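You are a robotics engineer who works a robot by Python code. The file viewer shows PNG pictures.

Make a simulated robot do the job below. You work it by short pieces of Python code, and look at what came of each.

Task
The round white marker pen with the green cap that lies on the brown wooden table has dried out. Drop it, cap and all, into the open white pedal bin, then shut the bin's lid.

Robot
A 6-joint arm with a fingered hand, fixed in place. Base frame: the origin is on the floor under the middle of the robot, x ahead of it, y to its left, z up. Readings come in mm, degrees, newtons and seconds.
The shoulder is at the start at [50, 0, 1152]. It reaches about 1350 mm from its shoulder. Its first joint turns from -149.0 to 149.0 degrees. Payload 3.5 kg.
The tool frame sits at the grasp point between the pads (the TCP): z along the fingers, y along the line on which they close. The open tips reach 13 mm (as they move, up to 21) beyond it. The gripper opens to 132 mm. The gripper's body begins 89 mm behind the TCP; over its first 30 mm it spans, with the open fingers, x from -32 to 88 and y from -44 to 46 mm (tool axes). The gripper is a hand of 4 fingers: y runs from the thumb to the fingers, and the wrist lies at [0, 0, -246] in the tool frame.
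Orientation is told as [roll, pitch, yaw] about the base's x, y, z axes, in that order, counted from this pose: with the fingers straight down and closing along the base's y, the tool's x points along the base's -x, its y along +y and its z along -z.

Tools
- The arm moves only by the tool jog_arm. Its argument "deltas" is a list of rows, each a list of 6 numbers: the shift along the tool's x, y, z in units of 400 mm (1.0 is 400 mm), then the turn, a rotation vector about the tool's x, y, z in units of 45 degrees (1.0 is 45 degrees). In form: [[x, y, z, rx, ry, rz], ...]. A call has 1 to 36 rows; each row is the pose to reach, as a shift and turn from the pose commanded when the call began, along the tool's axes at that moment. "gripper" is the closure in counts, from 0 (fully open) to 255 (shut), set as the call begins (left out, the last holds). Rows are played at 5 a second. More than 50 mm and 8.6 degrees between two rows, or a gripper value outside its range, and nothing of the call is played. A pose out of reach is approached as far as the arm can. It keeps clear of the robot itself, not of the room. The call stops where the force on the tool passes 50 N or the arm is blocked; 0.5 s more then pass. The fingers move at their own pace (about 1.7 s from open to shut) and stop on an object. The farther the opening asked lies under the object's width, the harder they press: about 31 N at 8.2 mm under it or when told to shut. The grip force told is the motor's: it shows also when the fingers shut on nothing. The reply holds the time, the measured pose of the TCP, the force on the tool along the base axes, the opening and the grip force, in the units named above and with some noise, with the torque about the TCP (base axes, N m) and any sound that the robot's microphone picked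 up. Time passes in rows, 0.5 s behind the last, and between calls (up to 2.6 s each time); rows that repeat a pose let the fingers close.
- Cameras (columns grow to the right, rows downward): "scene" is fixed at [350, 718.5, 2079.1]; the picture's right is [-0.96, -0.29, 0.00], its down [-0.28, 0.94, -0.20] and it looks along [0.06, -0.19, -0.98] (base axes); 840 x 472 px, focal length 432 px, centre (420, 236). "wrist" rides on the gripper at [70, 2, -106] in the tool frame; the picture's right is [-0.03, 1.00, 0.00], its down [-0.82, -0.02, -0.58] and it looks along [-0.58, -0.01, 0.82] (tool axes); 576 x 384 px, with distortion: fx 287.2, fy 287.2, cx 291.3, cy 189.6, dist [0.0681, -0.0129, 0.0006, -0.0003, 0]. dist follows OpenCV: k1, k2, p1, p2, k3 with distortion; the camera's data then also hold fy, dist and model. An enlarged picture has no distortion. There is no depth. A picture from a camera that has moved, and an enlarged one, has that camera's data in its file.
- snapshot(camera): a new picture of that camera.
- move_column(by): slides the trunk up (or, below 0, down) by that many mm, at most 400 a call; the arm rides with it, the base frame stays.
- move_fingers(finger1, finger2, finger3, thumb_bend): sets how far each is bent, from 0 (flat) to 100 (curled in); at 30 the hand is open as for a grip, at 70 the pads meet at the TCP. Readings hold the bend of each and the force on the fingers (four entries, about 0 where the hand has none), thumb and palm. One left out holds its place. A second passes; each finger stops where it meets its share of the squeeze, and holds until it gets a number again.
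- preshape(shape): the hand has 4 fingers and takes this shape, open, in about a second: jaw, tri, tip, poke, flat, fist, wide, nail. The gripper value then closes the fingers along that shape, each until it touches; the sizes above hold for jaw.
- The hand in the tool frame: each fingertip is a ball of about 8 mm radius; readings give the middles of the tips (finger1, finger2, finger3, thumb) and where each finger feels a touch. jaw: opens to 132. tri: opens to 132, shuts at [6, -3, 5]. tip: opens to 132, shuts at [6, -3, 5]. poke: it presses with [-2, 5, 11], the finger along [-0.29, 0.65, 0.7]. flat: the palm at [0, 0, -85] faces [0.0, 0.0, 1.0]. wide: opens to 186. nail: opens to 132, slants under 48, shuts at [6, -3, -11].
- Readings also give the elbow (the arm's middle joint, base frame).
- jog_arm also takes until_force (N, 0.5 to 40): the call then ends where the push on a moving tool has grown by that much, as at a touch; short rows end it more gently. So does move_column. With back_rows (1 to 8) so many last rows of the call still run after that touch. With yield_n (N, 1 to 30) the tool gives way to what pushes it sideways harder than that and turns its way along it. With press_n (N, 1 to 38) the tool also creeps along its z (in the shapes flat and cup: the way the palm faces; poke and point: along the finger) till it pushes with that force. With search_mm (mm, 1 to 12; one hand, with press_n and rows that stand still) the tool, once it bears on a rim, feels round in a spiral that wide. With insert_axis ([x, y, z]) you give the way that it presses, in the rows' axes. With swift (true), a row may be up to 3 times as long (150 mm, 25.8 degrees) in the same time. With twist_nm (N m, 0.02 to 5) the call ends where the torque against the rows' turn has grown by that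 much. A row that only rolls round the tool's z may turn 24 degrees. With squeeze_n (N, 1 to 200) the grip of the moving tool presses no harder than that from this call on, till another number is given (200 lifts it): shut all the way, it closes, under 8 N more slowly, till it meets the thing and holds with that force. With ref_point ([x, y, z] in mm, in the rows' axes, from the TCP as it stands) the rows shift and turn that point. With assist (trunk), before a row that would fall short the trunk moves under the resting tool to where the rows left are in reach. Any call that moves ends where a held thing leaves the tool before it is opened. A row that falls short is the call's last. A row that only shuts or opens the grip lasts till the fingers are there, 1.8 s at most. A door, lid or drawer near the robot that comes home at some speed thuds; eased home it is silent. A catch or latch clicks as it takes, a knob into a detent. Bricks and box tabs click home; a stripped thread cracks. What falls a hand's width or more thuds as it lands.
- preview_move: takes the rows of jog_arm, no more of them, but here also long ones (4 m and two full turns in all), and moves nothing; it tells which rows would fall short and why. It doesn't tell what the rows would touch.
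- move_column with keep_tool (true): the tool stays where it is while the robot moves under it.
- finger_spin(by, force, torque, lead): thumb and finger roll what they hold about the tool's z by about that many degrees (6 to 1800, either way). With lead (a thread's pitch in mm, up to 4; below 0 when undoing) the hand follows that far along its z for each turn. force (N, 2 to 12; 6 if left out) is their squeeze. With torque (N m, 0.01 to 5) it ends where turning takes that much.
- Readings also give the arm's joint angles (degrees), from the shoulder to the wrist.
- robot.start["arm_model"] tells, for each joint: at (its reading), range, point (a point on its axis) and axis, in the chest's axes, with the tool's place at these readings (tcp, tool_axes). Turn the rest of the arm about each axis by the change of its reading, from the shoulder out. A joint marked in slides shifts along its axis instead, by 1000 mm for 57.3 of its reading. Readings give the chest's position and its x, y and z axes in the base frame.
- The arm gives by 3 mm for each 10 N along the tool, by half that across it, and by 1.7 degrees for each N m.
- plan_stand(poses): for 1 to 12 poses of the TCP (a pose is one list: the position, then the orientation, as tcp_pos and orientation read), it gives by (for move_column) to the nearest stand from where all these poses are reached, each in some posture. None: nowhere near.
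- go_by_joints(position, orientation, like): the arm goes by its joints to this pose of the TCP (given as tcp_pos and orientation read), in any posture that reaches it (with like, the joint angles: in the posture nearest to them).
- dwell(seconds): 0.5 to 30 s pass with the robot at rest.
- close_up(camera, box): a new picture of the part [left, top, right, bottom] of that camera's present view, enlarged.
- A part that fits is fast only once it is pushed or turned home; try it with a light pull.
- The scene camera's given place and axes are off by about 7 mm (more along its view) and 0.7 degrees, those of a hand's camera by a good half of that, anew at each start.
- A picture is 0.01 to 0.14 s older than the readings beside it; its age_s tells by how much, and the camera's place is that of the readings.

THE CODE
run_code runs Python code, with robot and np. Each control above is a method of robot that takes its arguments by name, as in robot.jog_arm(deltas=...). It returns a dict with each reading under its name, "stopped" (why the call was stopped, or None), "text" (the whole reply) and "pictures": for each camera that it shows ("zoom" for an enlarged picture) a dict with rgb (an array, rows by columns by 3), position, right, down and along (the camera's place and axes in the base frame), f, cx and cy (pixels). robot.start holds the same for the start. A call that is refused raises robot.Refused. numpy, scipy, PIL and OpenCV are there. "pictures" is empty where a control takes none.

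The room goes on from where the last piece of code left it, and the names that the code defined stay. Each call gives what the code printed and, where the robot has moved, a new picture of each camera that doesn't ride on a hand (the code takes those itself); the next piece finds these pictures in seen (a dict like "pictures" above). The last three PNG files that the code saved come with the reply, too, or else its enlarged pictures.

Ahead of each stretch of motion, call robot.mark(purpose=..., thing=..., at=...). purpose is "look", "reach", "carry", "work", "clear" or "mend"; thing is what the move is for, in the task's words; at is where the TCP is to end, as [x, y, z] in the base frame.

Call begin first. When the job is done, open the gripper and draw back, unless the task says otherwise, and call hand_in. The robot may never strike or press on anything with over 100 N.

Request:
begin()

```text
The code runs in /workdir/runs/start0.
time_s: 0.0
tcp_pos: [294.0, 694.8, 906.8]
orientation: [-0.1, -0.1, 0.1]
ft_force: [-0.7, 0.0, 0.1]
wrist_torque: [-0.03, -0.01, -0.01]
finger_gap: 131.9
grip_force: 0.1
shape: jaw
bend: [30.0, 30.0, 30.0, 30.0]
finger forces: [0.0, 0.0, 0.0, 0.0, 0.0, 0.0]
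fingertips: [[17.5, 74.0, 4.9], [-18.6, 74.3, 5.3], [-18.2, -73.3, 4.8], [18.0, -74.0, 4.9]]
joint angles: [-70.7, 0.0, 7.2, 7.5, 0.0, -90.0, -19.3]
elbow: [260.0, 601.7, 1151.9]
trunk travel left (down, up): [-817.0, 153.0]
chest position: [-0.6, -0.1, 1152.8]
chest axes: [[1.0, 0.0, 0.0], [0.0, 1.0, 0.0], [0.0, 0.0, 1.0]]
at 0 s; pictures: scene
```

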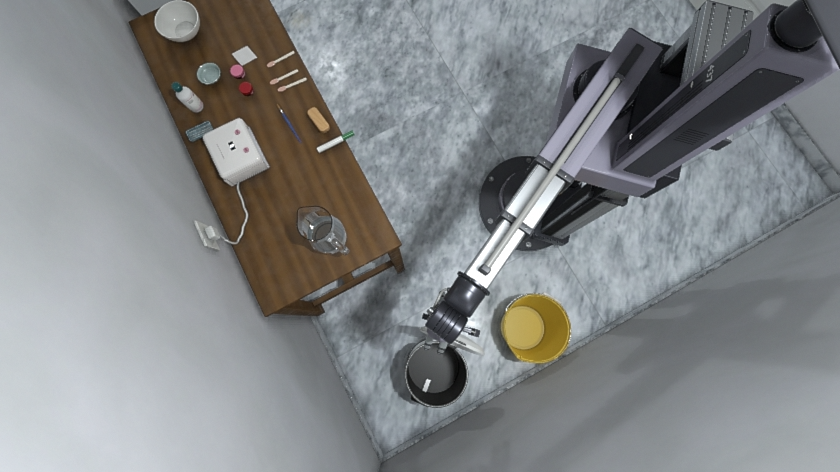

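```python
import numpy as np, cv2
from PIL import Image
print({k:v for k,v in robot.start.items() if k not in ('pictures','text')})
for k,v in robot.start['pictures'].items(): print(k,{a:b for a,b in v.items() if a!='rgb'})
def save(p,name): Image.fromarray(p['rgb']).save(name)
z1=robot.close_up(camera='scene',box=[290,95,390,175])['pictures']['zoom']; save(z1,'z1.png')
z2=robot.close_up(camera='scene',box=[380,280,580,420])['pictures']['zoom']; save(z2,'z2.png')
w0=robot.snapshot(camera='wrist')['pictures']['wrist']; save(w0,'w0.png')
for p in (z1,z2,w0): print({a:b for a,b in p.items() if a!='rgb'},p['rgb'].shape)
```

```text
{'stopped': None, 'time_s': 0.0, 'tcp_pos': [294.0, 694.8, 906.8], 'orientation': [-0.1, -0.1, 0.1], 'ft_force': [-0.7, 0.0, 0.1], 'wrist_torque': [-0.03, -0.01, -0.01], 'finger_gap': 131.9, 'grip_force': 0.1, 'shape': 'jaw', 'bend': [30.0, 30.0, 30.0, 30.0], 'finger forces': [0.0, 0.0, 0.0, 0.0, 0.0, 0.0], 'fingertips': [[17.5, 74.0, 4.9], [-18.6, 74.3, 5.3], [-18.2, -73.3, 4.8], [18.0, -74.0, 4.9]], 'joint angles': [-70.7, 0.0, 7.2, 7.5, 0.0, -90.0, -19.3], 'elbow': [260.0, 601.7, 1151.9], 'trunk travel left (down, up)': [-817.0, 153.0], 'chest position': [-0.6, -0.1, 1152.8], 'chest axes': [[1.0, 0.0, 0.0], [0.0, 1.0, 0.0], [0.0, 0.0, 1.0]], 'arm_model': {'at': [-70.7, 0.0, 7.18, 7.48, -0.01, -90.0, -19.3], 'range': [[-147.0, 147.0], [0.0, 0.0], [0.0, 18.0], [0.0, 18.0], [-164.0, 164.0], [-115.0, 115.0], [-172.0, 172.0]], 'point': [[50.0, 0.0, -110.0], [50.0, 0.0, 0.0], [210.4, 458.1, 0.0], [260.2, 600.1, 0.0], [260.2, 600.1, 0.0], [293.2, 694.5, 0.0], [293.2, 694.5, -65.0]], 'axis': [[0.0, 0.0, -1.0], [0.0, 0.0, 0.0], [0.3306, 0.9438, 0.0], [0.3306, 0.9438, 0.0], [0.3306, 0.9438, 0.0], [0.9438, -0.3306, 0.0001], [0.0001, -0.0001, -1.0]], 'slides':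 [False, False, True, True, False, False, False], 'tcp': [293.3, 694.5, -246.3], 'tool_axes': [[-1.0, 0.0, -0.0001], [0.0, 1.0, -0.0001], [0.0001, -0.0001, -1.0]]}}
scene {'position': array([ 350. ,  718.5, 2079.1]), 'right': array([-0.9584, -0.2854,  0.    ]), 'down': array([-0.2795,  0.9387, -0.2019]), 'along': array([ 0.0576, -0.1935, -0.9794]), 'f': 431.5, 'cx': 420.0, 'cy': 236.0, 'age_s': 0.112}
wrist {'position': array([ 223.9,  696.3, 1014.3]), 'right': array([ 0.0252,  0.9997, -0.    ]), 'down': array([ 0.817 , -0.0206,  0.5763]), 'along': array([ 0.5761, -0.0147, -0.8173]), 'f': 287.2, 'cx': 291.3, 'cy': 189.6, 'fy': 287.2, 'dist': array([ 0.0681, -0.0129,  0.0006, -0.0003,  0.    ]), 'model': 'radial', 'age_s': 0.118}
{'position': array([ 350. ,  718.5, 2079.1]), 'right': array([-0.9584, -0.2854,  0.    ]), 'down': array([-0.2795,  0.9387, -0.2019]), 'along': array([ 0.0576, -0.1935, -0.9794]), 'f': 2546.1, 'cx': 892.0, 'cy': 831.9, 'age_s': 0.112} (472, 840, 3)
{'position': array([ 350. ,  718.5, 2079.1]), 'right': array([-0.9584, -0.2854,  0.    ]), 'down': array([-0.2795,  0.9387, -0.2019]), 'along': array([ 0.0576, -0.1935, -0.9794]), 'f': 1454.9, 'cx': 217.7, 'cy': -148.3, 'age_s': 0.112} (472, 840, 3)
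{'position': array([ 223.9,  696.3, 1014.3]), 'right': array([ 0.0252,  0.9997, -0.    ]), 'down': array([ 0.817 , -0.0206,  0.5763]), 'along': array([ 0.5761, -0.0147, -0.8173]), 'f': 287.2, 'cx': 291.3, 'cy': 189.6, 'fy': 287.2, 'dist': array([ 0.0681, -0.0129,  0.0006, -0.0003,  0.    ]), 'model': 'radial', 'age_s': 0.118} (384, 576, 3)
at 0 s; pictures: z1.png, z2.png, w0.png
```

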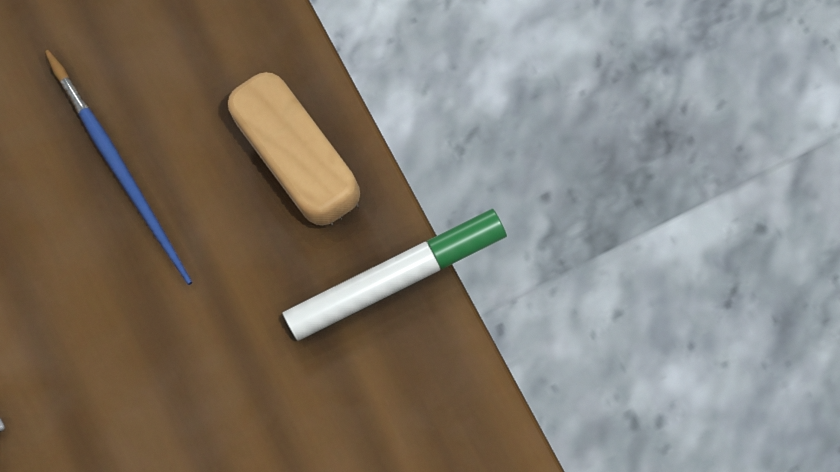

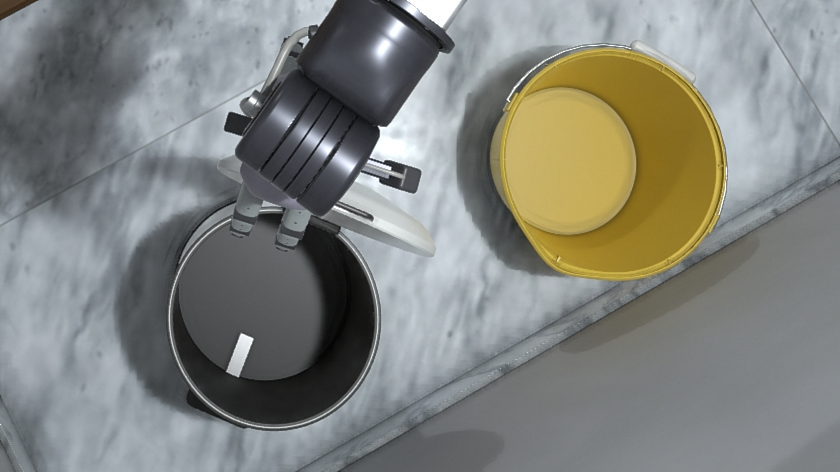

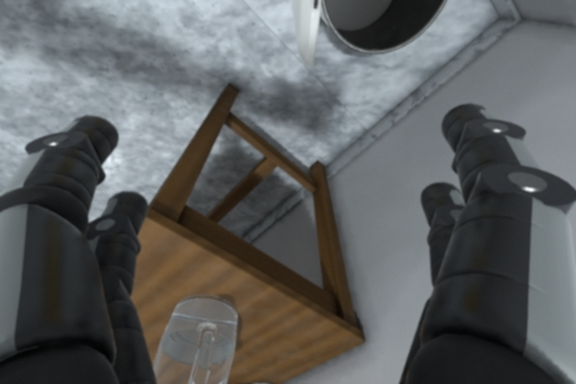

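```python
def ray(p,u,v):
    if 'dist' in p and p.get('dist') is not None:
        K=np.array([[p['f'],0,p['cx']],[0,p.get('fy',p['f']),p['cy']],[0,0,1.]])
        x,y=cv2.undistortPoints(np.array([[[u,v]]],float),K,np.array(p['dist'],float))[0,0]
    else:
        x,y=(u-p['cx'])/p['f'],(v-p['cy'])/p['f']
    d=x*np.array(p['right'])+y*np.array(p['down'])+np.array(p['along'])
    return np.array(p['position'],float),d/np.linalg.norm(d)
def onz(p,u,v,z):
    o,d=ray(p,u,v); return o+d*(z-o[2])/d[2]
def tri(*obs):
    A=np.zeros((3,3));b=np.zeros(3);R=[]
    for p,u,v in obs:
        o,d=ray(p,u,v);M=np.eye(3)-np.outer(d,d);A+=M;b+=M@o;R.append((o,M))
    X=np.linalg.solve(A,b)
    return X,[float(np.linalg.norm(M@(X-o))) for o,M in R]
def proj(p,X):
    d=np.array(X,float)-np.array(p['position'])
    x,y,z=d@p['right'],d@p['down'],d@p['along']
    x/=z;y/=z
    if 'dist' in p and p.get('dist') is not None:
        k1,k2,p1,p2,k3=p['dist'];r2=x*x+y*y;s=1+k1*r2+k2*r2*r2+k3*r2**3
        x,y=x*s+2*p1*x*y+p2*(r2+2*x*x),y*s+p1*(r2+2*y*y)+2*p2*x*y
    return np.array([p['cx']+p['f']*x,p['cy']+p.get('fy',p['f'])*y])
np.set_printoptions(precision=1,suppress=True)
s0=robot.start['pictures']['scene']
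z3=robot.close_up(camera='scene',box=[240,190,440,340])['pictures']['zoom']; save(z3,'z3.png')
z4=robot.close_up(camera='wrist',box=[100,60,400,384])['pictures']['zoom']; save(z4,'z4.png')
z5=robot.close_up(camera='wrist',box=[270,0,470,110])['pictures']['zoom']; save(z5,'z5.png')
for p in (z3,z4,z5): print({a:b for a,b in p.items() if a!='rgb'},p['rgb'].shape)
```

```text
{'position': array([ 350. ,  718.5, 2079.1]), 'right': array([-1. , -0.3,  0. ]), 'down': array([-0.3,  0.9, -0.2]), 'along': array([ 0.1, -0.2, -1. ]), 'f': 1357.9, 'cx': 671.7, 'cy': 144.7, 'age_s': 0.112} (472, 840, 3)
{'position': array([ 223.9,  696.3, 1014.3]), 'right': array([ 0.,  1., -0.]), 'down': array([ 0.8, -0. ,  0.6]), 'along': array([ 0.6, -0. , -0.8]), 'f': 348.2, 'cx': 335.5, 'cy': 154.9, 'age_s': 0.118} (384, 576, 3)
{'position': array([ 223.9,  696.3, 1014.3]), 'right': array([ 0.,  1., -0.]), 'down': array([ 0.8, -0. ,  0.6]), 'along': array([ 0.6, -0. , -0.8]), 'f': 847.4, 'cx': 62.4, 'cy': 561.7, 'age_s': 0.118} (384, 576, 3)
at 0 s; pictures: z3.png, z4.png, z5.png
```

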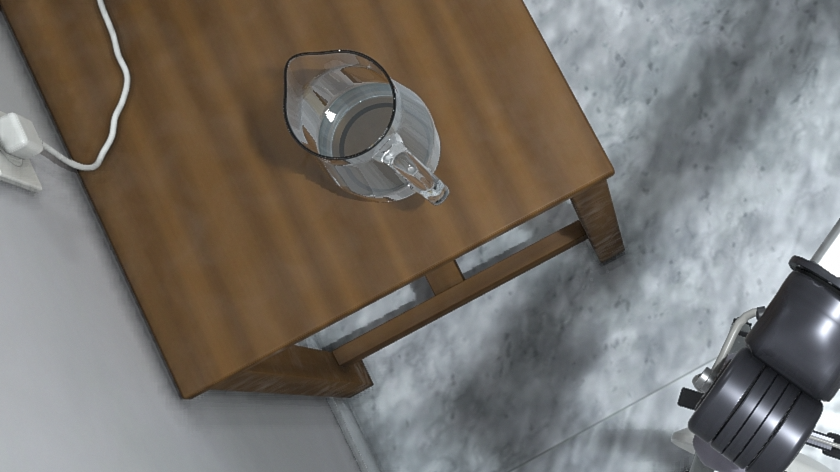

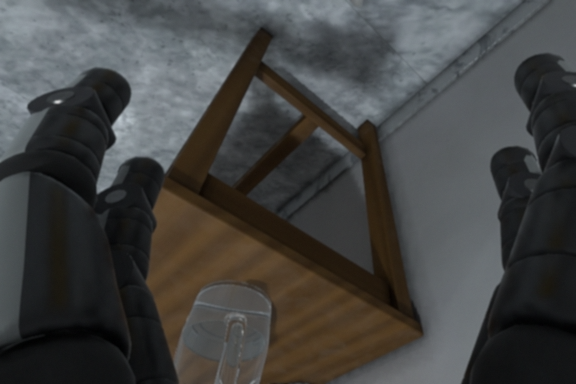

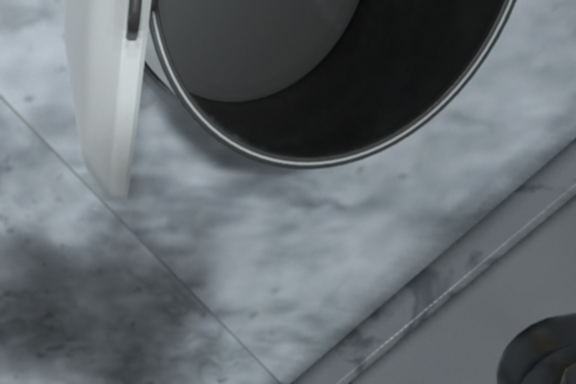

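```python
print(tri((z3,612,173),(z4,163,185)))
print(tri((z3,183,398),(z4,422,335)))
print('leg',onz(z3,625,252,0),onz(z3,603,265,0),onz(z4,272,35,0),onz(z4,263,27,0))
print('leg2',onz(z3,373,384,0),onz(z4,367,120,0))
for z in (700,720,740,760):
    print(z,onz(z1,290,326,z),onz(z1,500,222,z),np.linalg.norm(onz(z1,290,326,z)-onz(z1,500,222,z)), np.linalg.norm(onz(z1,283,313,z)-onz(z1,297,340,z)))
rim_s=[(169,316),(380,315),(275,430),(200,390),(350,388),(195,243),(362,258)]
rim_w=[(153,20),(172,75),(215,133),(300,165),(400,135),(470,72),(513,5)]
def circ(P):
    P=np.array(P)[:,:2];A=np.c_[2*P,np.ones(len(P))];s=np.linalg.lstsq(A,(P**2).sum(1),rcond=None)[0]
    r=np.sqrt(s[2]+s[0]**2+s[1]**2);return s[:2],r,np.std(np.linalg.norm(P-s[:2],axis=1))
for z in (200,250,280,300,320,350,400):
    print(z,circ([onz(z2,u,v,z) for u,v in rim_s]),circ([onz(z5,u,v,z) for u,v in rim_w]))
z6=robot.close_up(camera='scene',box=[400,310,500,410])['pictures']['zoom']; save(z6,'z6.png')
z7=robot.close_up(camera='scene',box=[120,0,380,200])['pictures']['zoom']; save(z7,'z7.png')
```

```text
(array([480.2, 491.6, 705.1]), [1.698145871236328, 1.6981458712363222])
(array([824. , 831. , 704.1]), [1.5127162392735114, 1.5127162392735864])
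leg [493.  489.8   0. ] [519.5 518.6   0. ] [513.7 506.7   0. ] [490.8 484.1   0. ]
leg2 [798.9 789.6   0. ] [799.4 786.5   0. ]
700 [848.8 259.6 700. ] [753.1 163.9 700. ] 135.4029580135522 18.79633216377179
720 [841.6 266.3 720. ] [747.2 171.9 720. ] 133.43931566689787 18.523743777668145
740 [834.4 272.9 740. ] [741.4 180.  740. ] 131.4756733202435 18.251155391564694
760 [827.1 279.6 760. ] [735.5 188.  760. ] 129.5120309735891 17.978567005460967
200 (array([226.7, 888.4]), np.float64(129.8159634916558), np.float64(2.5349881791203677)) (array([225.3, 911.9]), np.float64(148.2277298798305), np.float64(1.0139285425484525))
250 (array([230. , 883.9]), np.float64(126.36175766195348), np.float64(2.4675359897978155)) (array([225.2, 898.7]), np.float64(139.12618684412348), np.float64(0.951670864631812))
280 (array([231.9, 881.2]), np.float64(124.28923416414001), np.float64(2.4270646762042634)) (array([225.2, 890.7]), np.float64(133.66526102270646), np.float64(0.9143162578818225))
300 (array([233.3, 879.4]), np.float64(122.90755183226082), np.float64(2.400083800475258)) (array([225.1, 885.4]), np.float64(130.02464380841755), np.float64(0.8894131867152006))
320 (array([234.6, 877.6]), np.float64(121.52586950038355), np.float64(2.373102924746258)) (array([225.1, 880.1]), np.float64(126.3840265941391), np.float64(0.8645101155485427))
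350 (array([236.5, 874.8]), np.float64(119.45334600256552), np.float64(2.3326316111526917)) (array([225. , 872.2]), np.float64(120.9231007727216), np.float64(0.827155508798513))
400 (array([239.8, 870.3]), np.float64(115.99914017286935), np.float64(2.265179421830117)) (array([225. , 858.9]), np.float64(111.82155773702036), np.float64(0.7648978308819393))
at 0 s; pictures: z6.png, z7.png
```

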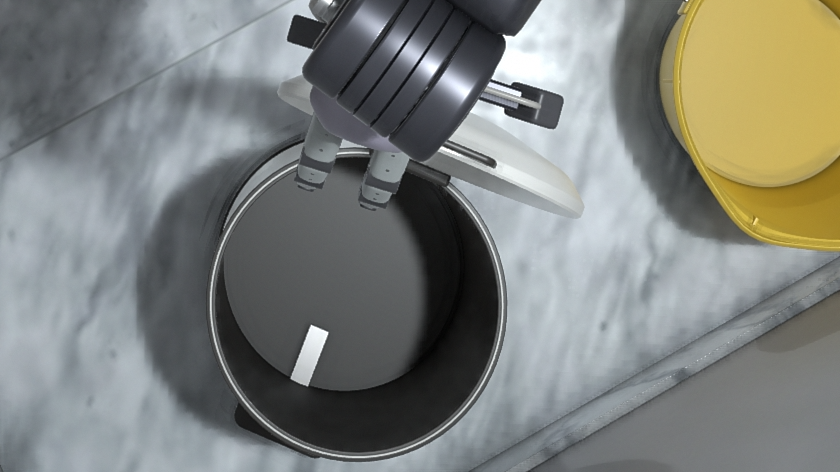

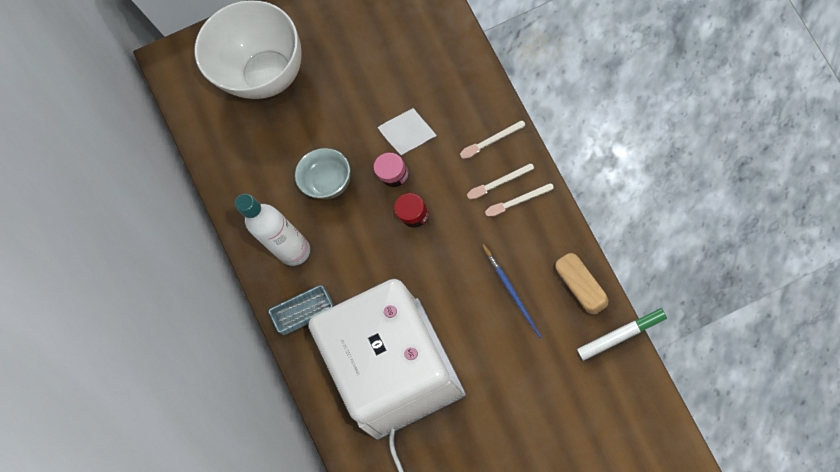

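```python
from scipy.spatial.transform import Rotation as Rot, Slerp
R0=np.diag([-1.,1,-1])
def Rm(o): return Rot.from_euler('xyz',o,degrees=True).as_matrix()@R0
def rows_from(p0,o0,poses):
    A=Rm(o0);out=[]
    for p,o in poses:
        d=A.T@(np.array(p,float)-np.array(p0,float))/400
        r=Rot.from_matrix(A.T@Rm(o)).as_rotvec(degrees=True)/45
        out.append([float(x) for x in np.r_[d,r]])
    return out
p0=np.array(robot.start['tcp_pos']);o0=[0,0,0]
print('jug base',onz(z3,380,140,705),onz(z3,440,140,705),'handle',onz(z3,440,195,760))
for z in (850,880,910): print('jug top',z,onz(z3,340,105,z))
print('block',[onz(z1,u,v,725) for u,v in [(228,100),(270,72),(355,180),(315,215)]])
print('lid',onz(z6,280,92,460),onz(z6,583,212,460),'hinge',onz(z6,447,180,335),'pedal',onz(z6,237,420,20),onz(z6,310,457,20))
print(robot.preview_move(deltas=rows_from(p0,o0,[([780,198,907],[0,0,45]),([780,198,860],[0,0,45]),([780,198,800],[0,0,45]),([797,215,722],[0,0,45])]))['text'])
print(robot.plan_stand(poses=[[797,215,722,0,0,45]]))
print(robot.plan_stand(poses=[[797,215,722,0,0,45],[797,215,800,0,0,45]]))
```

```text
jug base [721.3 528.3 705. ] [661.8 510.6 705. ] handle [631.7 571.4 760. ]
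jug top 850 [728.6 527.6 850. ]
jug top 880 [719.4 532.2 880. ]
jug top 910 [710.1 536.9 910. ]
block [array([920.1, 146.9, 725. ]), array([902.7, 123.4, 725. ]), array([833.6, 173.1, 725. ]), array([848.5, 200. , 725. ])]
lid [344.1 733.8 460. ] [ 95.4 753.7 460. ] hinge [190.5 763.8 335. ] pedal [ 294.4 1043.9   20. ] [ 218. 1056.   20.]
would fall short: row 2, 3, 4 (row 2: the arm can't take that pose from this posture; short by 46.0 mm and 0.0 degrees; no clear posture reaches the last pose from here; with assist the robot looks for a place from which the rows are in reach)
fingertips at the last pose, as now bent (base frame): [[731.0, 254.0, 716.0], [757.0, 280.0, 716.0], [861.0, 175.0, 716.0], [836.0, 150.0, 716.0]]
{'stopped': None, 'text': 'by: None', 'by': None, 'pictures': {}}
{'stopped': None, 'text': 'by: None', 'by': None, 'pictures': {}}
at 0 s; pictures: scene
```

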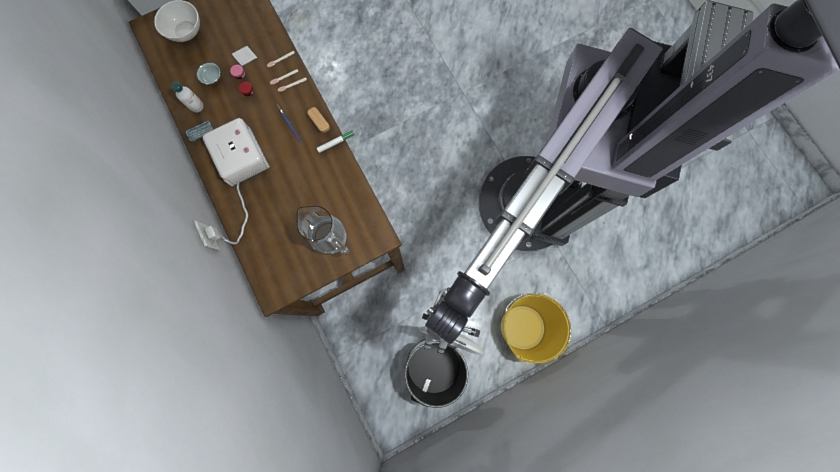

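```python
for dz in (-3,-10,-20,-30,-45,20):
    print(dz,robot.preview_move(deltas=rows_from(p0,o0,[(p0+[0,0,dz],[0,0,0])]))['text'])
for z in (907,900,880,857,850,807,800,757,750,722,707,700):
    print(z,robot.plan_stand(poses=[[797,215,z,0,0,45]])['text'])
```

```text
-3 every row is in reach
fingertips at the last pose, as now bent (base frame): [[275.0, 768.0, 898.0], [311.0, 768.0, 898.0], [311.0, 620.0, 898.0], [275.0, 620.0, 898.0]]
-10 would fall short: row 1 (row 1: the arm can't take that pose from this posture; short by 10.0 mm and 0.0 degrees; no clear posture reaches the last pose from here; with assist the robot looks for a place from which the rows are in reach)
fingertips at the last pose, as now bent (base frame): [[275.0, 768.0, 891.0], [311.0, 768.0, 891.0], [311.0, 620.0, 891.0], [275.0, 620.0, 891.0]]
-20 would fall short: row 1 (row 1: the arm can't take that pose from this posture; short by 20.0 mm and 0.0 degrees; no clear posture reaches the last pose from here; with assist the robot looks for a place from which the rows are in reach)
fingertips at the last pose, as now bent (base frame): [[275.0, 768.0, 881.0], [311.0, 768.0, 881.0], [311.0, 620.0, 881.0], [275.0, 620.0, 881.0]]
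-30 would fall short: row 1 (row 1: the arm can't take that pose from this posture; short by 30.0 mm and 0.0 degrees; no clear posture reaches the last pose from here; with assist the robot looks for a place from which the rows are in reach)
fingertips at the last pose, as now bent (base frame): [[275.0, 768.0, 871.0], [311.0, 768.0, 871.0], [311.0, 620.0, 871.0], [275.0, 620.0, 871.0]]
-45 would fall short: row 1 (row 1: the arm can't take that pose from this posture; short by 45.0 mm and 0.0 degrees; no clear posture reaches the last pose from here; with assist the robot looks for a place from which the rows are in reach)
fingertips at the last pose, as now bent (base frame): [[275.0, 768.0, 856.0], [311.0, 768.0, 856.0], [311.0, 620.0, 856.0], [275.0, 620.0, 856.0]]
20 would fall short: row 1 (row 1: the arm can't take that pose from this posture; short by 20.0 mm and 0.0 degrees; no clear posture reaches the last pose from here; with assist the robot looks for a place from which the rows are in reach)
fingertips at the last pose, as now bent (base frame): [[275.0, 768.0, 921.0], [311.0, 768.0, 921.0], [311.0, 620.0, 921.0], [275.0, 620.0, 921.0]]
907 by: 0.0
900 by: None
880 by: None
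857 by: None
850 by: None
807 by: -100.0
800 by: None
757 by: None
750 by: None
722 by: None
707 by: -200.0
700 by: None
at 0 s; pictures: scene
```

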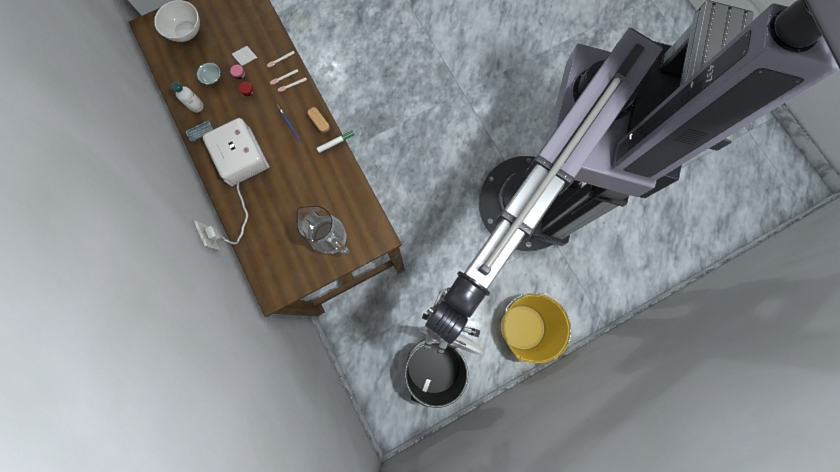

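```python
def ease(n): return [0.5-0.5*np.cos(np.pi*(i+1)/n) for i in range(n)]
def brief(r):
    print({k:r.get(k) for k in ('stopped','time_s','tcp_pos','orientation','ft_force','finger_gap','grip_force','finger forces','fingertips','joint angles','chest position')})
    for l in r['text'].split('\n'):
        if any(w in l.lower() for w in ('sound','touch','heard','thud','click','short')): print('  >',l)
p1=np.array([796,214,p0[2]])
nrm=np.array([-0.693,-0.721,0])
poses=[(p0+(p1-p0)*s+nrm*30*np.sin(np.pi*s),[0,0,45*s]) for s in ease(24)]
rows=rows_from(p0,o0,poses)
print(robot.preview_move(deltas=rows)['text'])
robot.mark(purpose='reach',thing='white marker pen with the green cap',at=[796,214,724])
r=robot.jog_arm(deltas=rows,gripper=180); print(r['text'])
w1=robot.snapshot(camera='wrist')['pictures']['wrist']; save(w1,'w1.png')
z8=robot.close_up(camera='wrist',box=[200,0,380,180])['pictures']['zoom']; save(z8,'z8.png')
z9=robot.close_up(camera='scene',box=[390,305,500,415])['pictures']['zoom']; save(z9,'z9.png')
```

```text
every row is in reach
fingertips at the last pose, as now bent (base frame): [[730.0, 253.0, 901.0], [756.0, 279.0, 901.0], [860.0, 174.0, 901.0], [835.0, 149.0, 901.0]]
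time_s: 5.3
tcp_pos: [796.5, 214.3, 905.6]
orientation: [0.1, 0.0, 45.0]
ft_force: [0.8, 0.1, -0.5]
wrist_torque: [0.0, 0.0, 0.01]
finger_gap: 39.2
grip_force: 0.0
shape: jaw
bend: [58.0, 58.0, 58.0, 58.0]
finger forces: [0.1, 0.1, 0.1, 0.1, 0.0, 0.0]
fingertips: [[17.3, 27.1, 4.6], [-17.6, 27.0, 4.9], [-18.6, -26.3, 5.5], [17.9, -27.9, 5.5]]
joint angles: [-16.0, 0.0, 8.4, 8.6, 0.1, -90.1, -119.1]
elbow: [701.5, 183.9, 1150.9]
joints allow a turn about the tool's z of: [290.0, -50.0]
trunk travel left (down, up): [-817.0, 153.0]
chest position: [-0.6, -0.1, 1152.8]
chest axes: [[1.0, 0.0, 0.0], [0.0, 1.0, 0.0], [0.0, 0.0, 1.0]]
at 5 s; pictures: scene, w1.png, z8.png, z9.png
```

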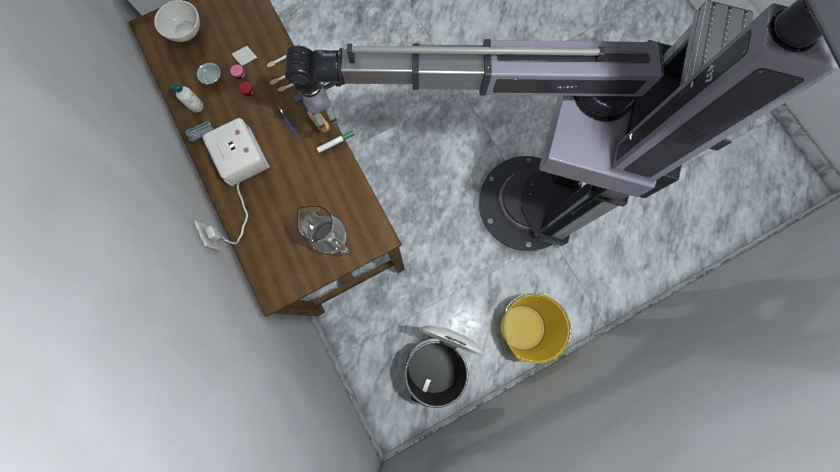

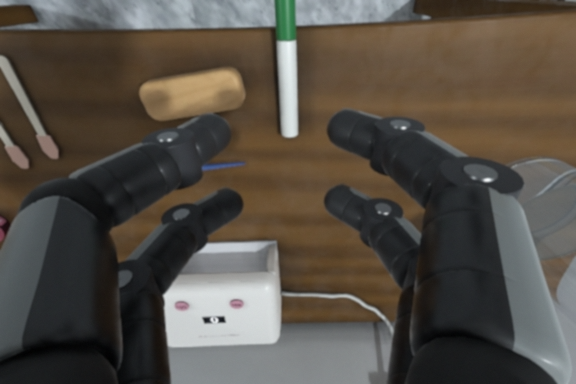

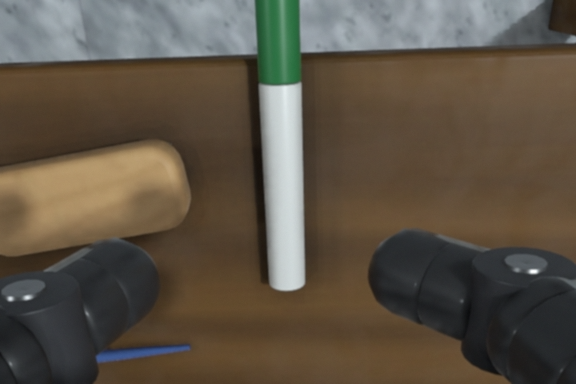

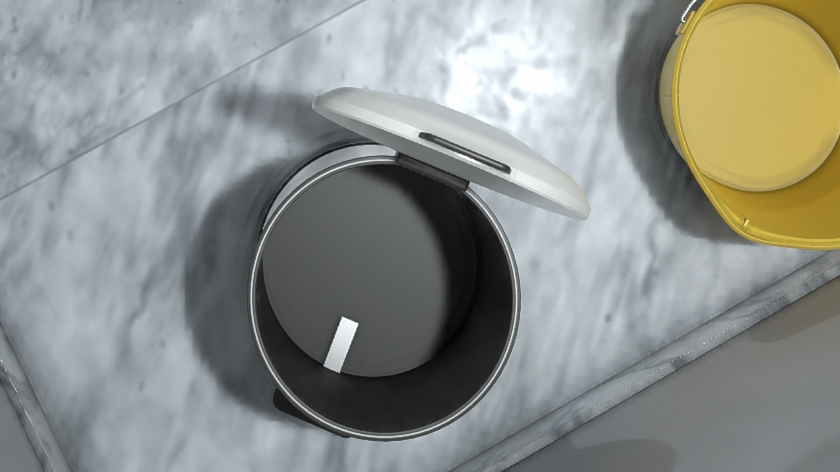

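```python
print(tri((z1,290,326),(z8,287,289)))
print(tri((z1,433,255),(z8,280,84)))
for z in (710,714,718,722):
    a=onz(z8,287,280,z);b=onz(z8,280,84,z);c=onz(z8,278,2,z)
    print(z,a,b,c,np.degrees(np.arctan2(*(a-c)[1::-1])), 'w',np.linalg.norm(onz(z8,259,86,z)-onz(z8,302,86,z)))
    T=np.array(r['tcp_pos']);A=Rm(r['orientation'])
    print('   tool',A.T@(a-T),A.T@(b-T),A.T@(c-T))
print('block',A.T@(onz(z8,190,195,718)-T),A.T@(onz(z8,180,150,718)-T),A.T@(onz(z8,180,228,718)-T))
# fingertip check
for t in r['fingertips']: print(t,proj(w1,T+A@np.array(t)))
print('brush tip',tri((z1,190,283),(z8,190,348)))
```

```text
(array([847.7, 261.9, 707.1]), [1.384449648210711, 1.3844496482110116])
(array([782.5, 194.1, 700.1]), [1.4112651894912422, 1.41126518949109])
710 [844.5 257.7 710. ] [780.  192.6 710. ] [758.6 171.5 710. ] 45.09816374150642 w 18.751635483706817
   tool [-64.7  -3.6 195.6] [ 27.   -4.1 195.6] [ 57.1  -3.8 195.6]
714 [843.2 256.5 714. ] [779.6 192.2 714. ] [758.4 171.4 714. ] 45.09816374150638 w 18.504984573036584
   tool [-62.9  -3.5 191.6] [ 27.6  -4.  191.6] [ 57.3  -3.7 191.6]
718 [841.9 255.3 718. ] [779.1 191.9 718. ] [758.3 171.3 718. ] 45.09816374150639 w 18.25833366236633
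   tool [-61.1  -3.5 187.6] [ 28.1  -3.9 187.6] [ 57.4  -3.7 187.6]
722 [840.6 254.1 722. ] [778.7 191.5 722. ] [758.1 171.2 722. ] 45.09816374150639 w 18.011682751696014
   tool [-59.3  -3.4 183.6] [ 28.7  -3.8 183.6] [ 57.6  -3.6 183.6]
block [-17.4 -47.5 187.5] [  2.7 -49.6 187.5] [-32.9 -54.1 187.5]
[17.3, 27.1, 4.6] [354.5 137.1]
[-17.6, 27.0, 4.9] [346.9 201.8]
[-18.6, -26.3, 5.5] [240.4 204.8]
[17.9, -27.9, 5.5] [225.7 137.9]
brush tip (array([915.8, 249.8, 698. ]), [1.771033425232872, 1.7710334252327393])
at 5 s; pictures: none, as the robot has not moved
```

```python
r=robot.move_column(by=-140); brief(r)
w2=robot.snapshot(camera='wrist')['pictures']['wrist']; save(w2,'w2.png')
z10=robot.close_up(camera='wrist',box=[150,30,430,250])['pictures']['zoom']; save(z10,'z10.png')
print({a:b for a,b in z10.items() if a!='rgb'})
```

```text
{'stopped': None, 'time_s': 7.3, 'tcp_pos': [794.8, 213.5, 765.9], 'orientation': [0.1, 0.0, 45.0], 'ft_force': [-0.3, -0.5, 0.2], 'finger_gap': 39.2, 'grip_force': 0.0, 'finger forces': [0.1, 0.0, 0.0, 0.0, 0.0, 0.0], 'fingertips': [[17.3, 27.1, 4.6], [-17.6, 27.0, 4.9], [-18.6, -26.3, 5.5], [17.9, -27.9, 5.5]], 'joint angles': [-16.0, 0.0, 8.4, 8.6, 0.0, -90.1, -119.0], 'chest position': [-0.1, -0.4, 1012.0]}
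{'position': array([746.2, 166. , 872. ]), 'right': array([-0.7,  0.7,  0. ]), 'down': array([0.6, 0.6, 0.6]), 'along': array([ 0.4,  0.4, -0.8]), 'f': 508.3, 'cx': 290.0, 'cy': 277.3, 'age_s': 0.129}
at 7 s; pictures: scene, w2.png, z10.png
```

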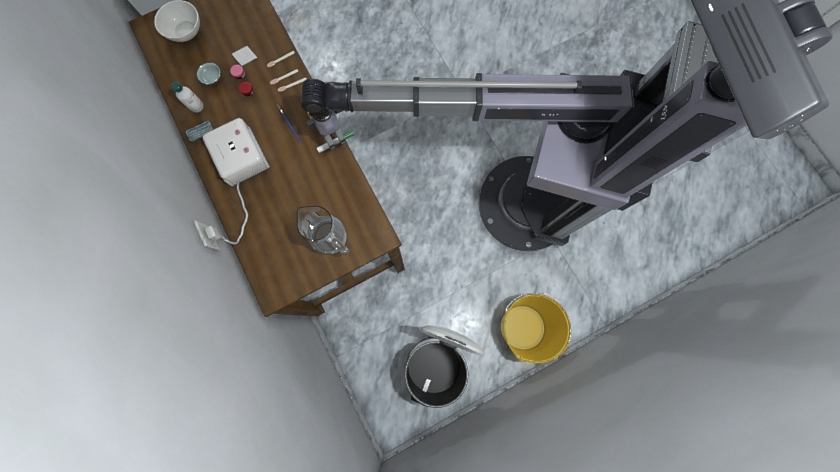

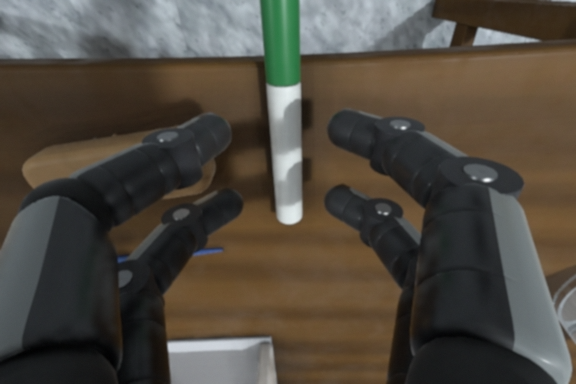

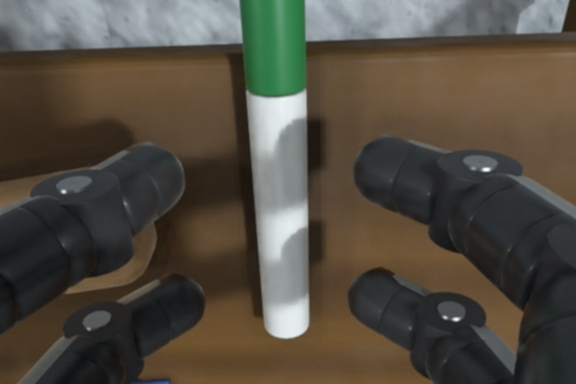

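```python
T=np.array(r['tcp_pos']);A=Rm(r['orientation'])
for nm,o in [('end top',((z8,287,290),(z10,287,337))),('cap edge top',((z8,280,84),(z10,277,96))),('brush',((w1,245,165),(w2,224,251)))]:
    X,e=tri(*o);print(nm,X,e,A.T@(X-T))
# width-based range
for p,(ul,ur,v) in ((z8,(259,302,86)),(z10,(246.5,306.5,93))):
    for z in (705,710,715): print(z,np.linalg.norm(onz(p,ul,v,z)-onz(p,ur,v,z)),A.T@(onz(p,(ul+ur)/2,v,z)-T))
# finger mid-plane as seen
zt=T[2]-5
for u,v in ((185,177),(353,170),(205,301),(348,297)): print(A.T@(onz(z10,u,v,zt)-T))
print('block',A.T@(onz(z10,157,240,720)-T))
print('table edge', onz(z8,330,52,705),onz(z10,330,42,705),onz(z8,330,52,700),onz(z10,330,42,700))
```

```text
end top [844.6 257.9 721.8] [0.0930270566864352, 0.09302705668648552] [-66.6  -3.9  44.1]
cap edge top [778.1 191.3 726. ] [0.17679531515748173, 0.17679531515754834] [27.5 -4.  39.9]
brush [915.6 249.3 704.6] [0.4560037126731438, 0.45600371267323275] [-110.7  -60.2   61.2]
705 19.059949122044646 [23.7 -4.3 60.9]
710 18.751635483706817 [24.4 -4.3 55.9]
715 18.443321845368988 [25.2 -4.2 50.9]
705 19.204193834414866 [22.6 -4.6 60.9]
710 18.62921797110899 [23.9 -4.4 55.9]
715 18.054242107803177 [25.3 -4.3 50.9]
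[ 19.1 -25.    5. ]
[19.8 14.3  5. ]
[-17.7 -24.8   5. ]
[-17.4  14.7   5. ]
block [-22.  -47.7  45.8]
table edge [756.7 200.2 705. ] [759.8 195.9 705. ] [756.8 200.8 700. ] [760.2 196.8 700. ]
at 7 s; pictures: none, as the robot has not moved
```

```python
def onx(p,u,v,x):
    o,d=ray(p,u,v);o=A.T@(o-T);d=A.T@d;return o+d*(x-o[0])/d[0]
for x in (27,29,31):
    print(x,'pins',onx(z10,72,185,x),onx(z10,480,163,x),onx(w2,481,173,x))
for x in (-9,-7,-5): print(x,onx(z10,96,320,x),onx(z10,451,311,x))
za=robot.close_up(camera='wrist',box=[10,90,250,250])['pictures']['zoom']; save(za,'za.png')
Image.fromarray(w1['rgb'][50:140,120:270]).resize((900,540),Image.BICUBIC).save('zb.png')
Image.fromarray(z1['rgb'][50:250,180:420]).resize((720,600),Image.BICUBIC).save('zc.png')
```

```text
27 pins [ 27.  -42.3 -15.4] [27.  38.  -9.6] [ 27.   48.2 -42.4]
29 pins [ 29.  -40.2 -19.8] [ 29.   36.2 -14.3] [ 29.   45.9 -45.5]
31 pins [ 31.  -38.1 -24.3] [ 31.   34.4 -19. ] [ 31.   43.6 -48.6]
-9 [ -9.  -47.4 -12.9] [ -9.   37.1 -12.1]
-7 [ -7.  -46.1 -15.3] [ -7.   36.2 -14.6]
-5 [ -5.  -44.9 -17.7] [ -5.   35.2 -17. ]
at 7 s; pictures: za.png, zb.png, zc.png
```

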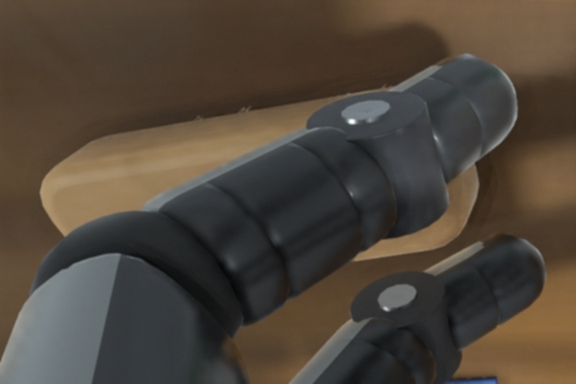

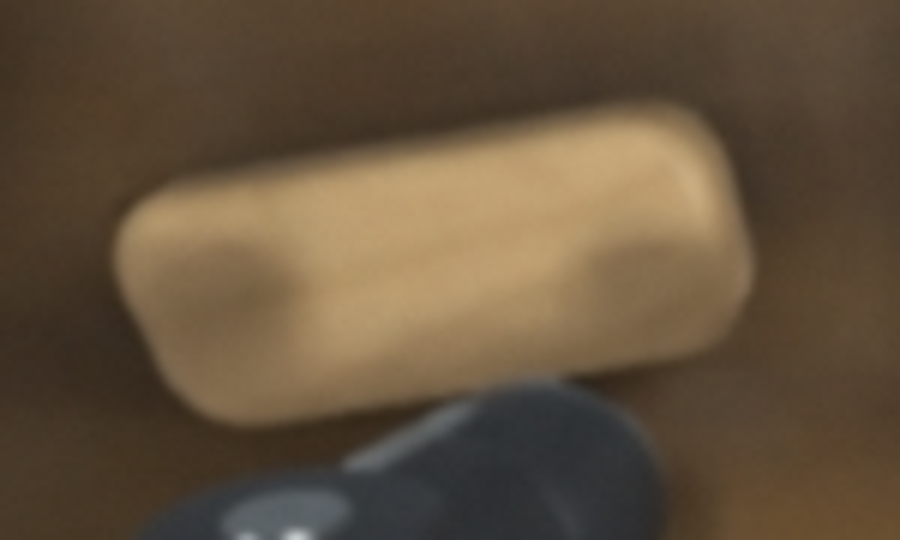

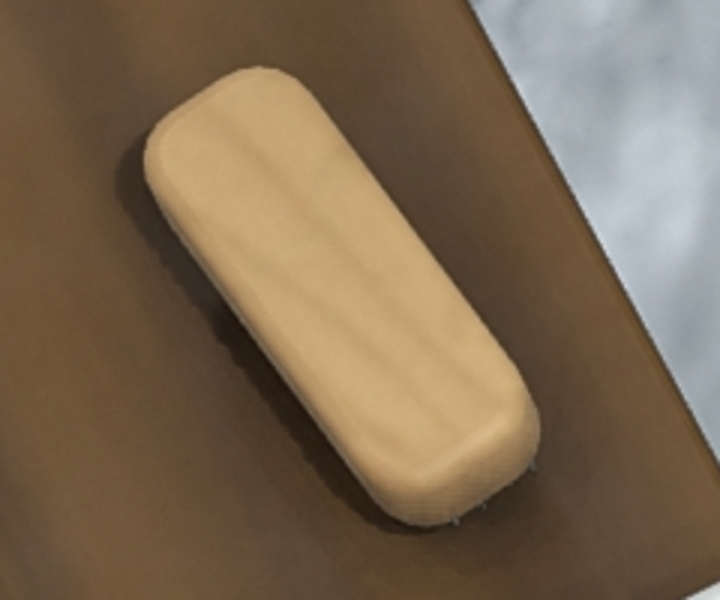

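```python
def zb(u,v): return (w1,120+(u+.5)/6-.5,50+(v+.5)/6-.5)
for a,b in [((113,255),(41,195)),((755,275),(480,185)),((720,345),(445,248)),((170,183),(95,140))]:
    X,e=tri(zb(*a),(za,*b));print(X,e,A.T@(X-T))
for z in (720,732):
    print(z,[A.T@(onz(*zb(u,v),z)-T) for u,v in [(600,105),(660,100),(705,118),(730,170),(755,275),(720,345)]])
print('pen cap end (scene) rel. white end', np.linalg.norm(onz(z1,290,326,714)-onz(z1,500,222,714)),np.linalg.norm(onz(z1,290,326,714)-onz(z1,433,255,714)))
print('table edge',A.T@(onz(z10,330,42,705)-T),A.T@(onz(z10,230,45,705)-T))
print('cap w',np.linalg.norm(onz(z10,244,70,714)-onz(z10,306,70,714)),'body w',np.linalg.norm(onz(z10,248,105,714)-onz(z10,307,105,714)))
```

```text
[905.4 120.1 735.1] [0.1784192726786516, 0.17841927267861293] [ -12.2 -144.3   30.5]
[842.8 194.9 720.8] [0.03523621721959375, 0.035236217219560016] [-20.8 -47.1  45. ]
[848.2 195.1 742.6] [0.406232977655652, 0.40623297765571836] [-24.7 -50.8  23.2]
[897.3 119.1 719.7] [0.5726498793569964, 0.57264987935698] [  -5.7 -139.3   46. ]
720 [array([  5.8, -68.5,  45.8]), array([  6.4, -58.9,  45.8]), array([  3.7, -52.2,  45.8]), array([ -4.2, -49.3,  45.8]), array([-21. , -47.3,  45.8]), array([-32.7, -54.8,  45.8])]
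732 [array([  8.4, -65.7,  33.8]), array([  9. , -56.5,  33.8]), array([  6.3, -50. ,  33.8]), array([ -1.2, -47.2,  33.8]), array([-17.3, -45.3,  33.8]), array([-28.6, -52.5,  33.8])]
pen cap end (scene) rel. white end 134.02840837089414 91.05920680984678
table edge [37.2 12.2 60.9] [ 37.2 -18.2  60.9]
cap w 18.309737277317687 body w 18.106425446515406
at 7 s; pictures: none, as the robot has not moved
```

```python
robot.mark(purpose='reach',thing='white marker pen with the green cap',at=[769,189,718])
rows=[[36*s/400,1.0*s/400,0,0,0,0] for s in ease(4)]
r=robot.jog_arm(deltas=rows,gripper=196); brief(r)
w3=robot.snapshot(camera='wrist')['pictures']['wrist']; save(w3,'w3.png')
T=np.array(r['tcp_pos']);A=Rm(r['orientation'])
print(A.T@(np.array([778.1,191.3,714])-T),A.T@(np.array([844.6,257.9,714])-T))
d=A.T@(np.array([778.1,191.3,714])-T)
if abs(d[1]+5.2)<2.5:
    r=robot.move_column(by=717.5-T[2],until_force=3); brief(r)
w4=robot.snapshot(camera='wrist')['pictures']['wrist']; save(w4,'w4.png')
z11=robot.close_up(camera='wrist',box=[150,70,430,290])['pictures']['zoom']; save(z11,'z11.png')
```

```text
{'stopped': None, 'time_s': 8.5, 'tcp_pos': [768.8, 189.3, 766.5], 'orientation': [0.1, -0.1, 45.0], 'ft_force': [0.2, 0.4, -0.5], 'finger_gap': 29.8, 'grip_force': 0.0, 'finger forces': [0.0, 0.1, 0.0, 0.0, 0.1, 0.2], 'fingertips': [[17.4, 22.5, 4.4], [-18.6, 23.0, 4.1], [-17.6, -23.6, 4.2], [17.7, -22.8, 5.2]], 'joint angles': [-14.7, 0.0, 7.4, 7.7, 0.1, -90.1, -120.3], 'chest position': [1.0, -0.0, 1012.6]}
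[-7.9 -5.3 52.5] [-102.    -5.2   52.7]
{'stopped': 'the force on the tool changed by as much as was asked; the commanded pose is now the measured one', 'time_s': 12.1, 'tcp_pos': [769.5, 188.1, 719.0], 'orientation': [0.1, -0.1, 45.0], 'ft_force': [-0.3, -0.4, 1.6], 'finger_gap': 29.9, 'grip_force': 0.1, 'finger forces': [0.0, 0.7, 0.8, 0.1, 0.1, 0.0], 'fingertips': [[17.4, 22.5, 4.4], [-18.6, 23.0, 4.1], [-17.6, -23.6, 4.2], [17.7, -22.8, 5.2]], 'joint angles': [-14.7, 0.0, 7.4, 7.7, 0.1, -90.0, -120.3], 'chest position': [-0.2, -0.2, 966.2]}
  > touch: [-, [-17.7, 21.5, 15.0], [-17.3, -21.9, 14.5], -]
at 12 s; pictures: scene, w3.png, w4.png, z11.png
```

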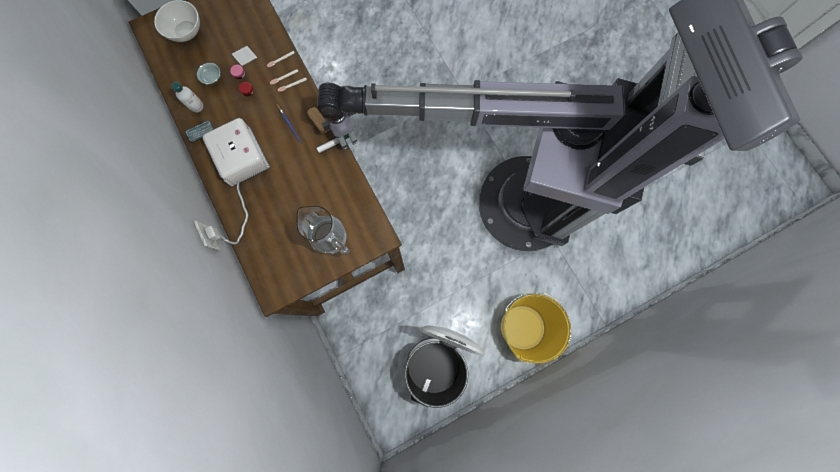

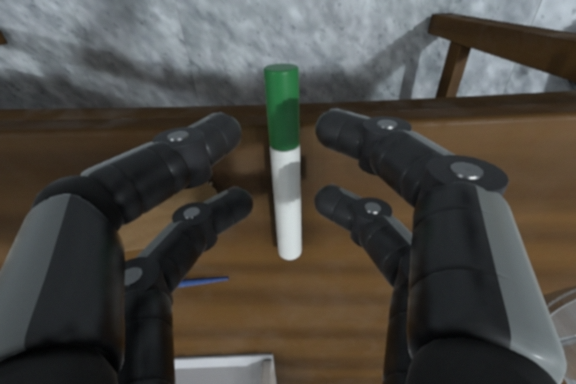

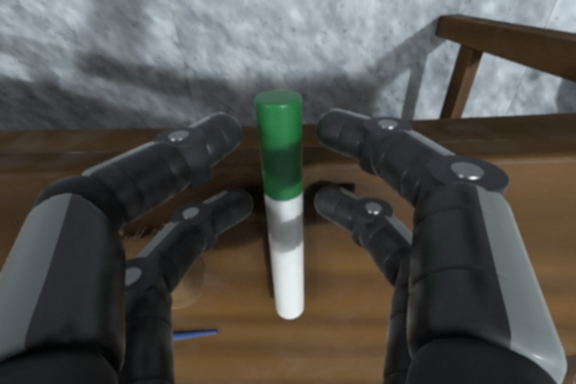

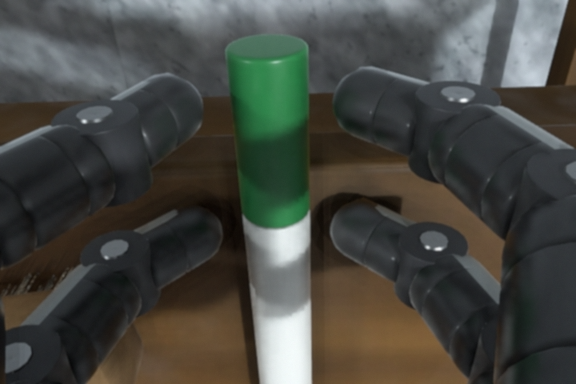

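```python
robot.mark(purpose='reach',thing='white marker pen with the green cap',at=[769.5,188,719])
r=robot.jog_arm(deltas=[[0,0,0,0,0,0]],gripper=255,squeeze_n=14); brief(r)
w5=robot.snapshot(camera='wrist')['pictures']['wrist']; save(w5,'w5.png')
```

```text
{'stopped': None, 'time_s': 13.4, 'tcp_pos': [769.5, 188.1, 718.9], 'orientation': [0.1, 0.0, 45.0], 'ft_force': [-0.7, 0.4, 0.0], 'finger_gap': 14.7, 'grip_force': 14.3, 'finger forces': [12.7, 12.0, 11.8, 0.0, 12.9, 0.1], 'fingertips': [[17.9, 14.3, 4.6], [-17.6, 13.4, 3.8], [-17.9, -13.7, 3.8], [18.1, -13.9, 5.2]], 'joint angles': [-14.7, 0.0, 7.4, 7.7, 0.0, -90.1, -120.3], 'chest position': [-0.1, -0.2, 966.2]}
  > touch: [[17.9, 8.5, 4.4], [-18.7, 9.0, 4.0], [-17.5, -8.9, 4.0], [17.8, -8.7, 4.7]]
at 13 s; pictures: scene, w5.png
```

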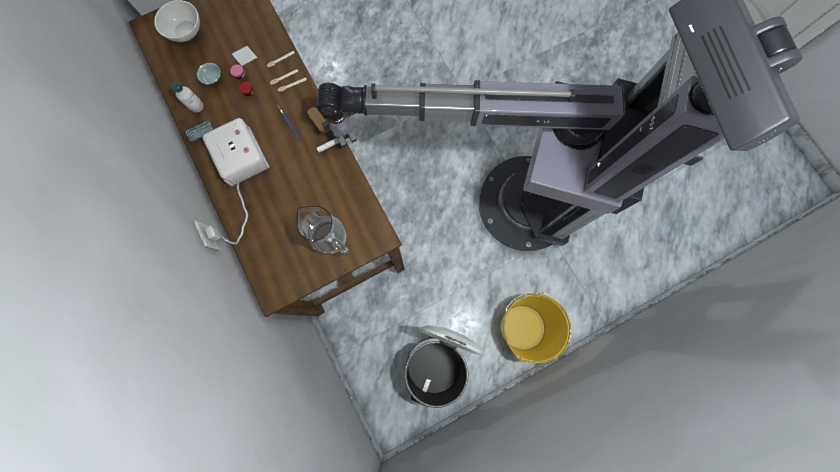

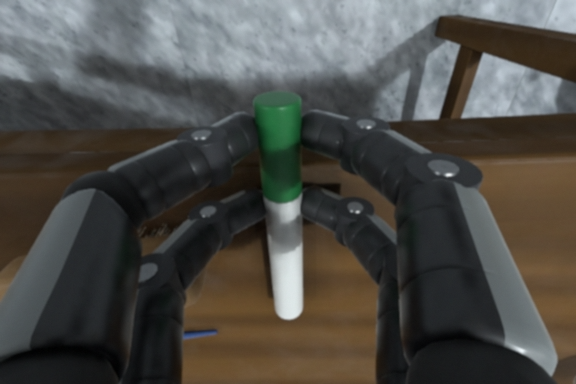

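```python
robot.mark(purpose='carry',thing='white marker pen with the green cap',at=[769.5,188,779])
r=robot.move_column(by=60); brief(r)
w6=robot.snapshot(camera='wrist')['pictures']['wrist']; save(w6,'w6.png')
rim9=[(250,298),(520,298),(385,439),(291,394),(481,394),(289,203),(485,205),(370,158)]
for z in (320,335,350):
    c=circ([onz(z9,u,v,z) for u,v in rim9]);print(z,c,'hinge',onz(z9,397,158,z+5),onz(z9,467,187,z+5))
print('lid sides',onz(z9,313,103,465),onz(z9,589,213,465))
for z in (570,590,610): print('tab',z,onz(z9,420,135,z),onz(z9,510,171,z))
print('wall',onz(s0,385,455,0),onz(s0,835,192,0),'wall2',onz(s0,385,455,0),onz(s0,322,322,0))
print('yellow',onz(s0,537,328,270),onz(s0,571,328,270))
```

```text
{'stopped': None, 'time_s': 14.7, 'tcp_pos': [769.3, 189.3, 781.2], 'orientation': [0.1, 0.0, 45.0], 'ft_force': [0.2, 0.0, -0.3], 'finger_gap': 14.7, 'grip_force': 13.4, 'finger forces': [12.8, 12.1, 12.0, 0.1, 12.9, 0.0], 'fingertips': [[17.9, 14.3, 4.6], [-17.6, 13.4, 3.8], [-17.9, -13.7, 3.8], [18.1, -13.9, 5.2]], 'joint angles': [-14.7, 0.0, 7.4, 7.7, 0.0, -90.1, -120.3], 'chest position': [0.1, 0.0, 1026.0]}
  > touch: [[17.5, 10.0, 4.0], [-17.5, 8.0, 4.2], [-18.3, -9.0, 4.4], [18.6, -8.7, 4.2]]
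320 (array([233. , 879.1]), np.float64(121.77134815378729), np.float64(1.1934833036052863)) hinge [257.  758.9 325. ] [188.2 765.4 325. ]
335 (array([234. , 877.7]), np.float64(120.73299318686686), np.float64(1.1833063667887038)) hinge [257.8 758.6 340. ] [189.6 765.  340. ]
350 (array([235. , 876.3]), np.float64(119.69463821994938), np.float64(1.1731294299720825)) hinge [258.6 758.2 355. ] [191.  764.6 355. ]
lid sides [345.6 732.3 465. ] [ 96.9 752.8 465. ]
tab 570 [257.4 731.  570. ] [181.5 737.4 570. ]
tab 590 [258.6 730.8 590. ] [183.8 737.1 590. ]
tab 610 [259.8 730.7 610. ] [186.  736.9 610. ]
wall [ 337.5 1306.7    0. ] [-1462.   -503.8     0. ] wall2 [ 337.5 1306.7    0. ] [797.7 837.6   0. ]
yellow [-113.3  593.3  270. ] [-246.9  553.5  270. ]
at 15 s; pictures: scene, w6.png
```

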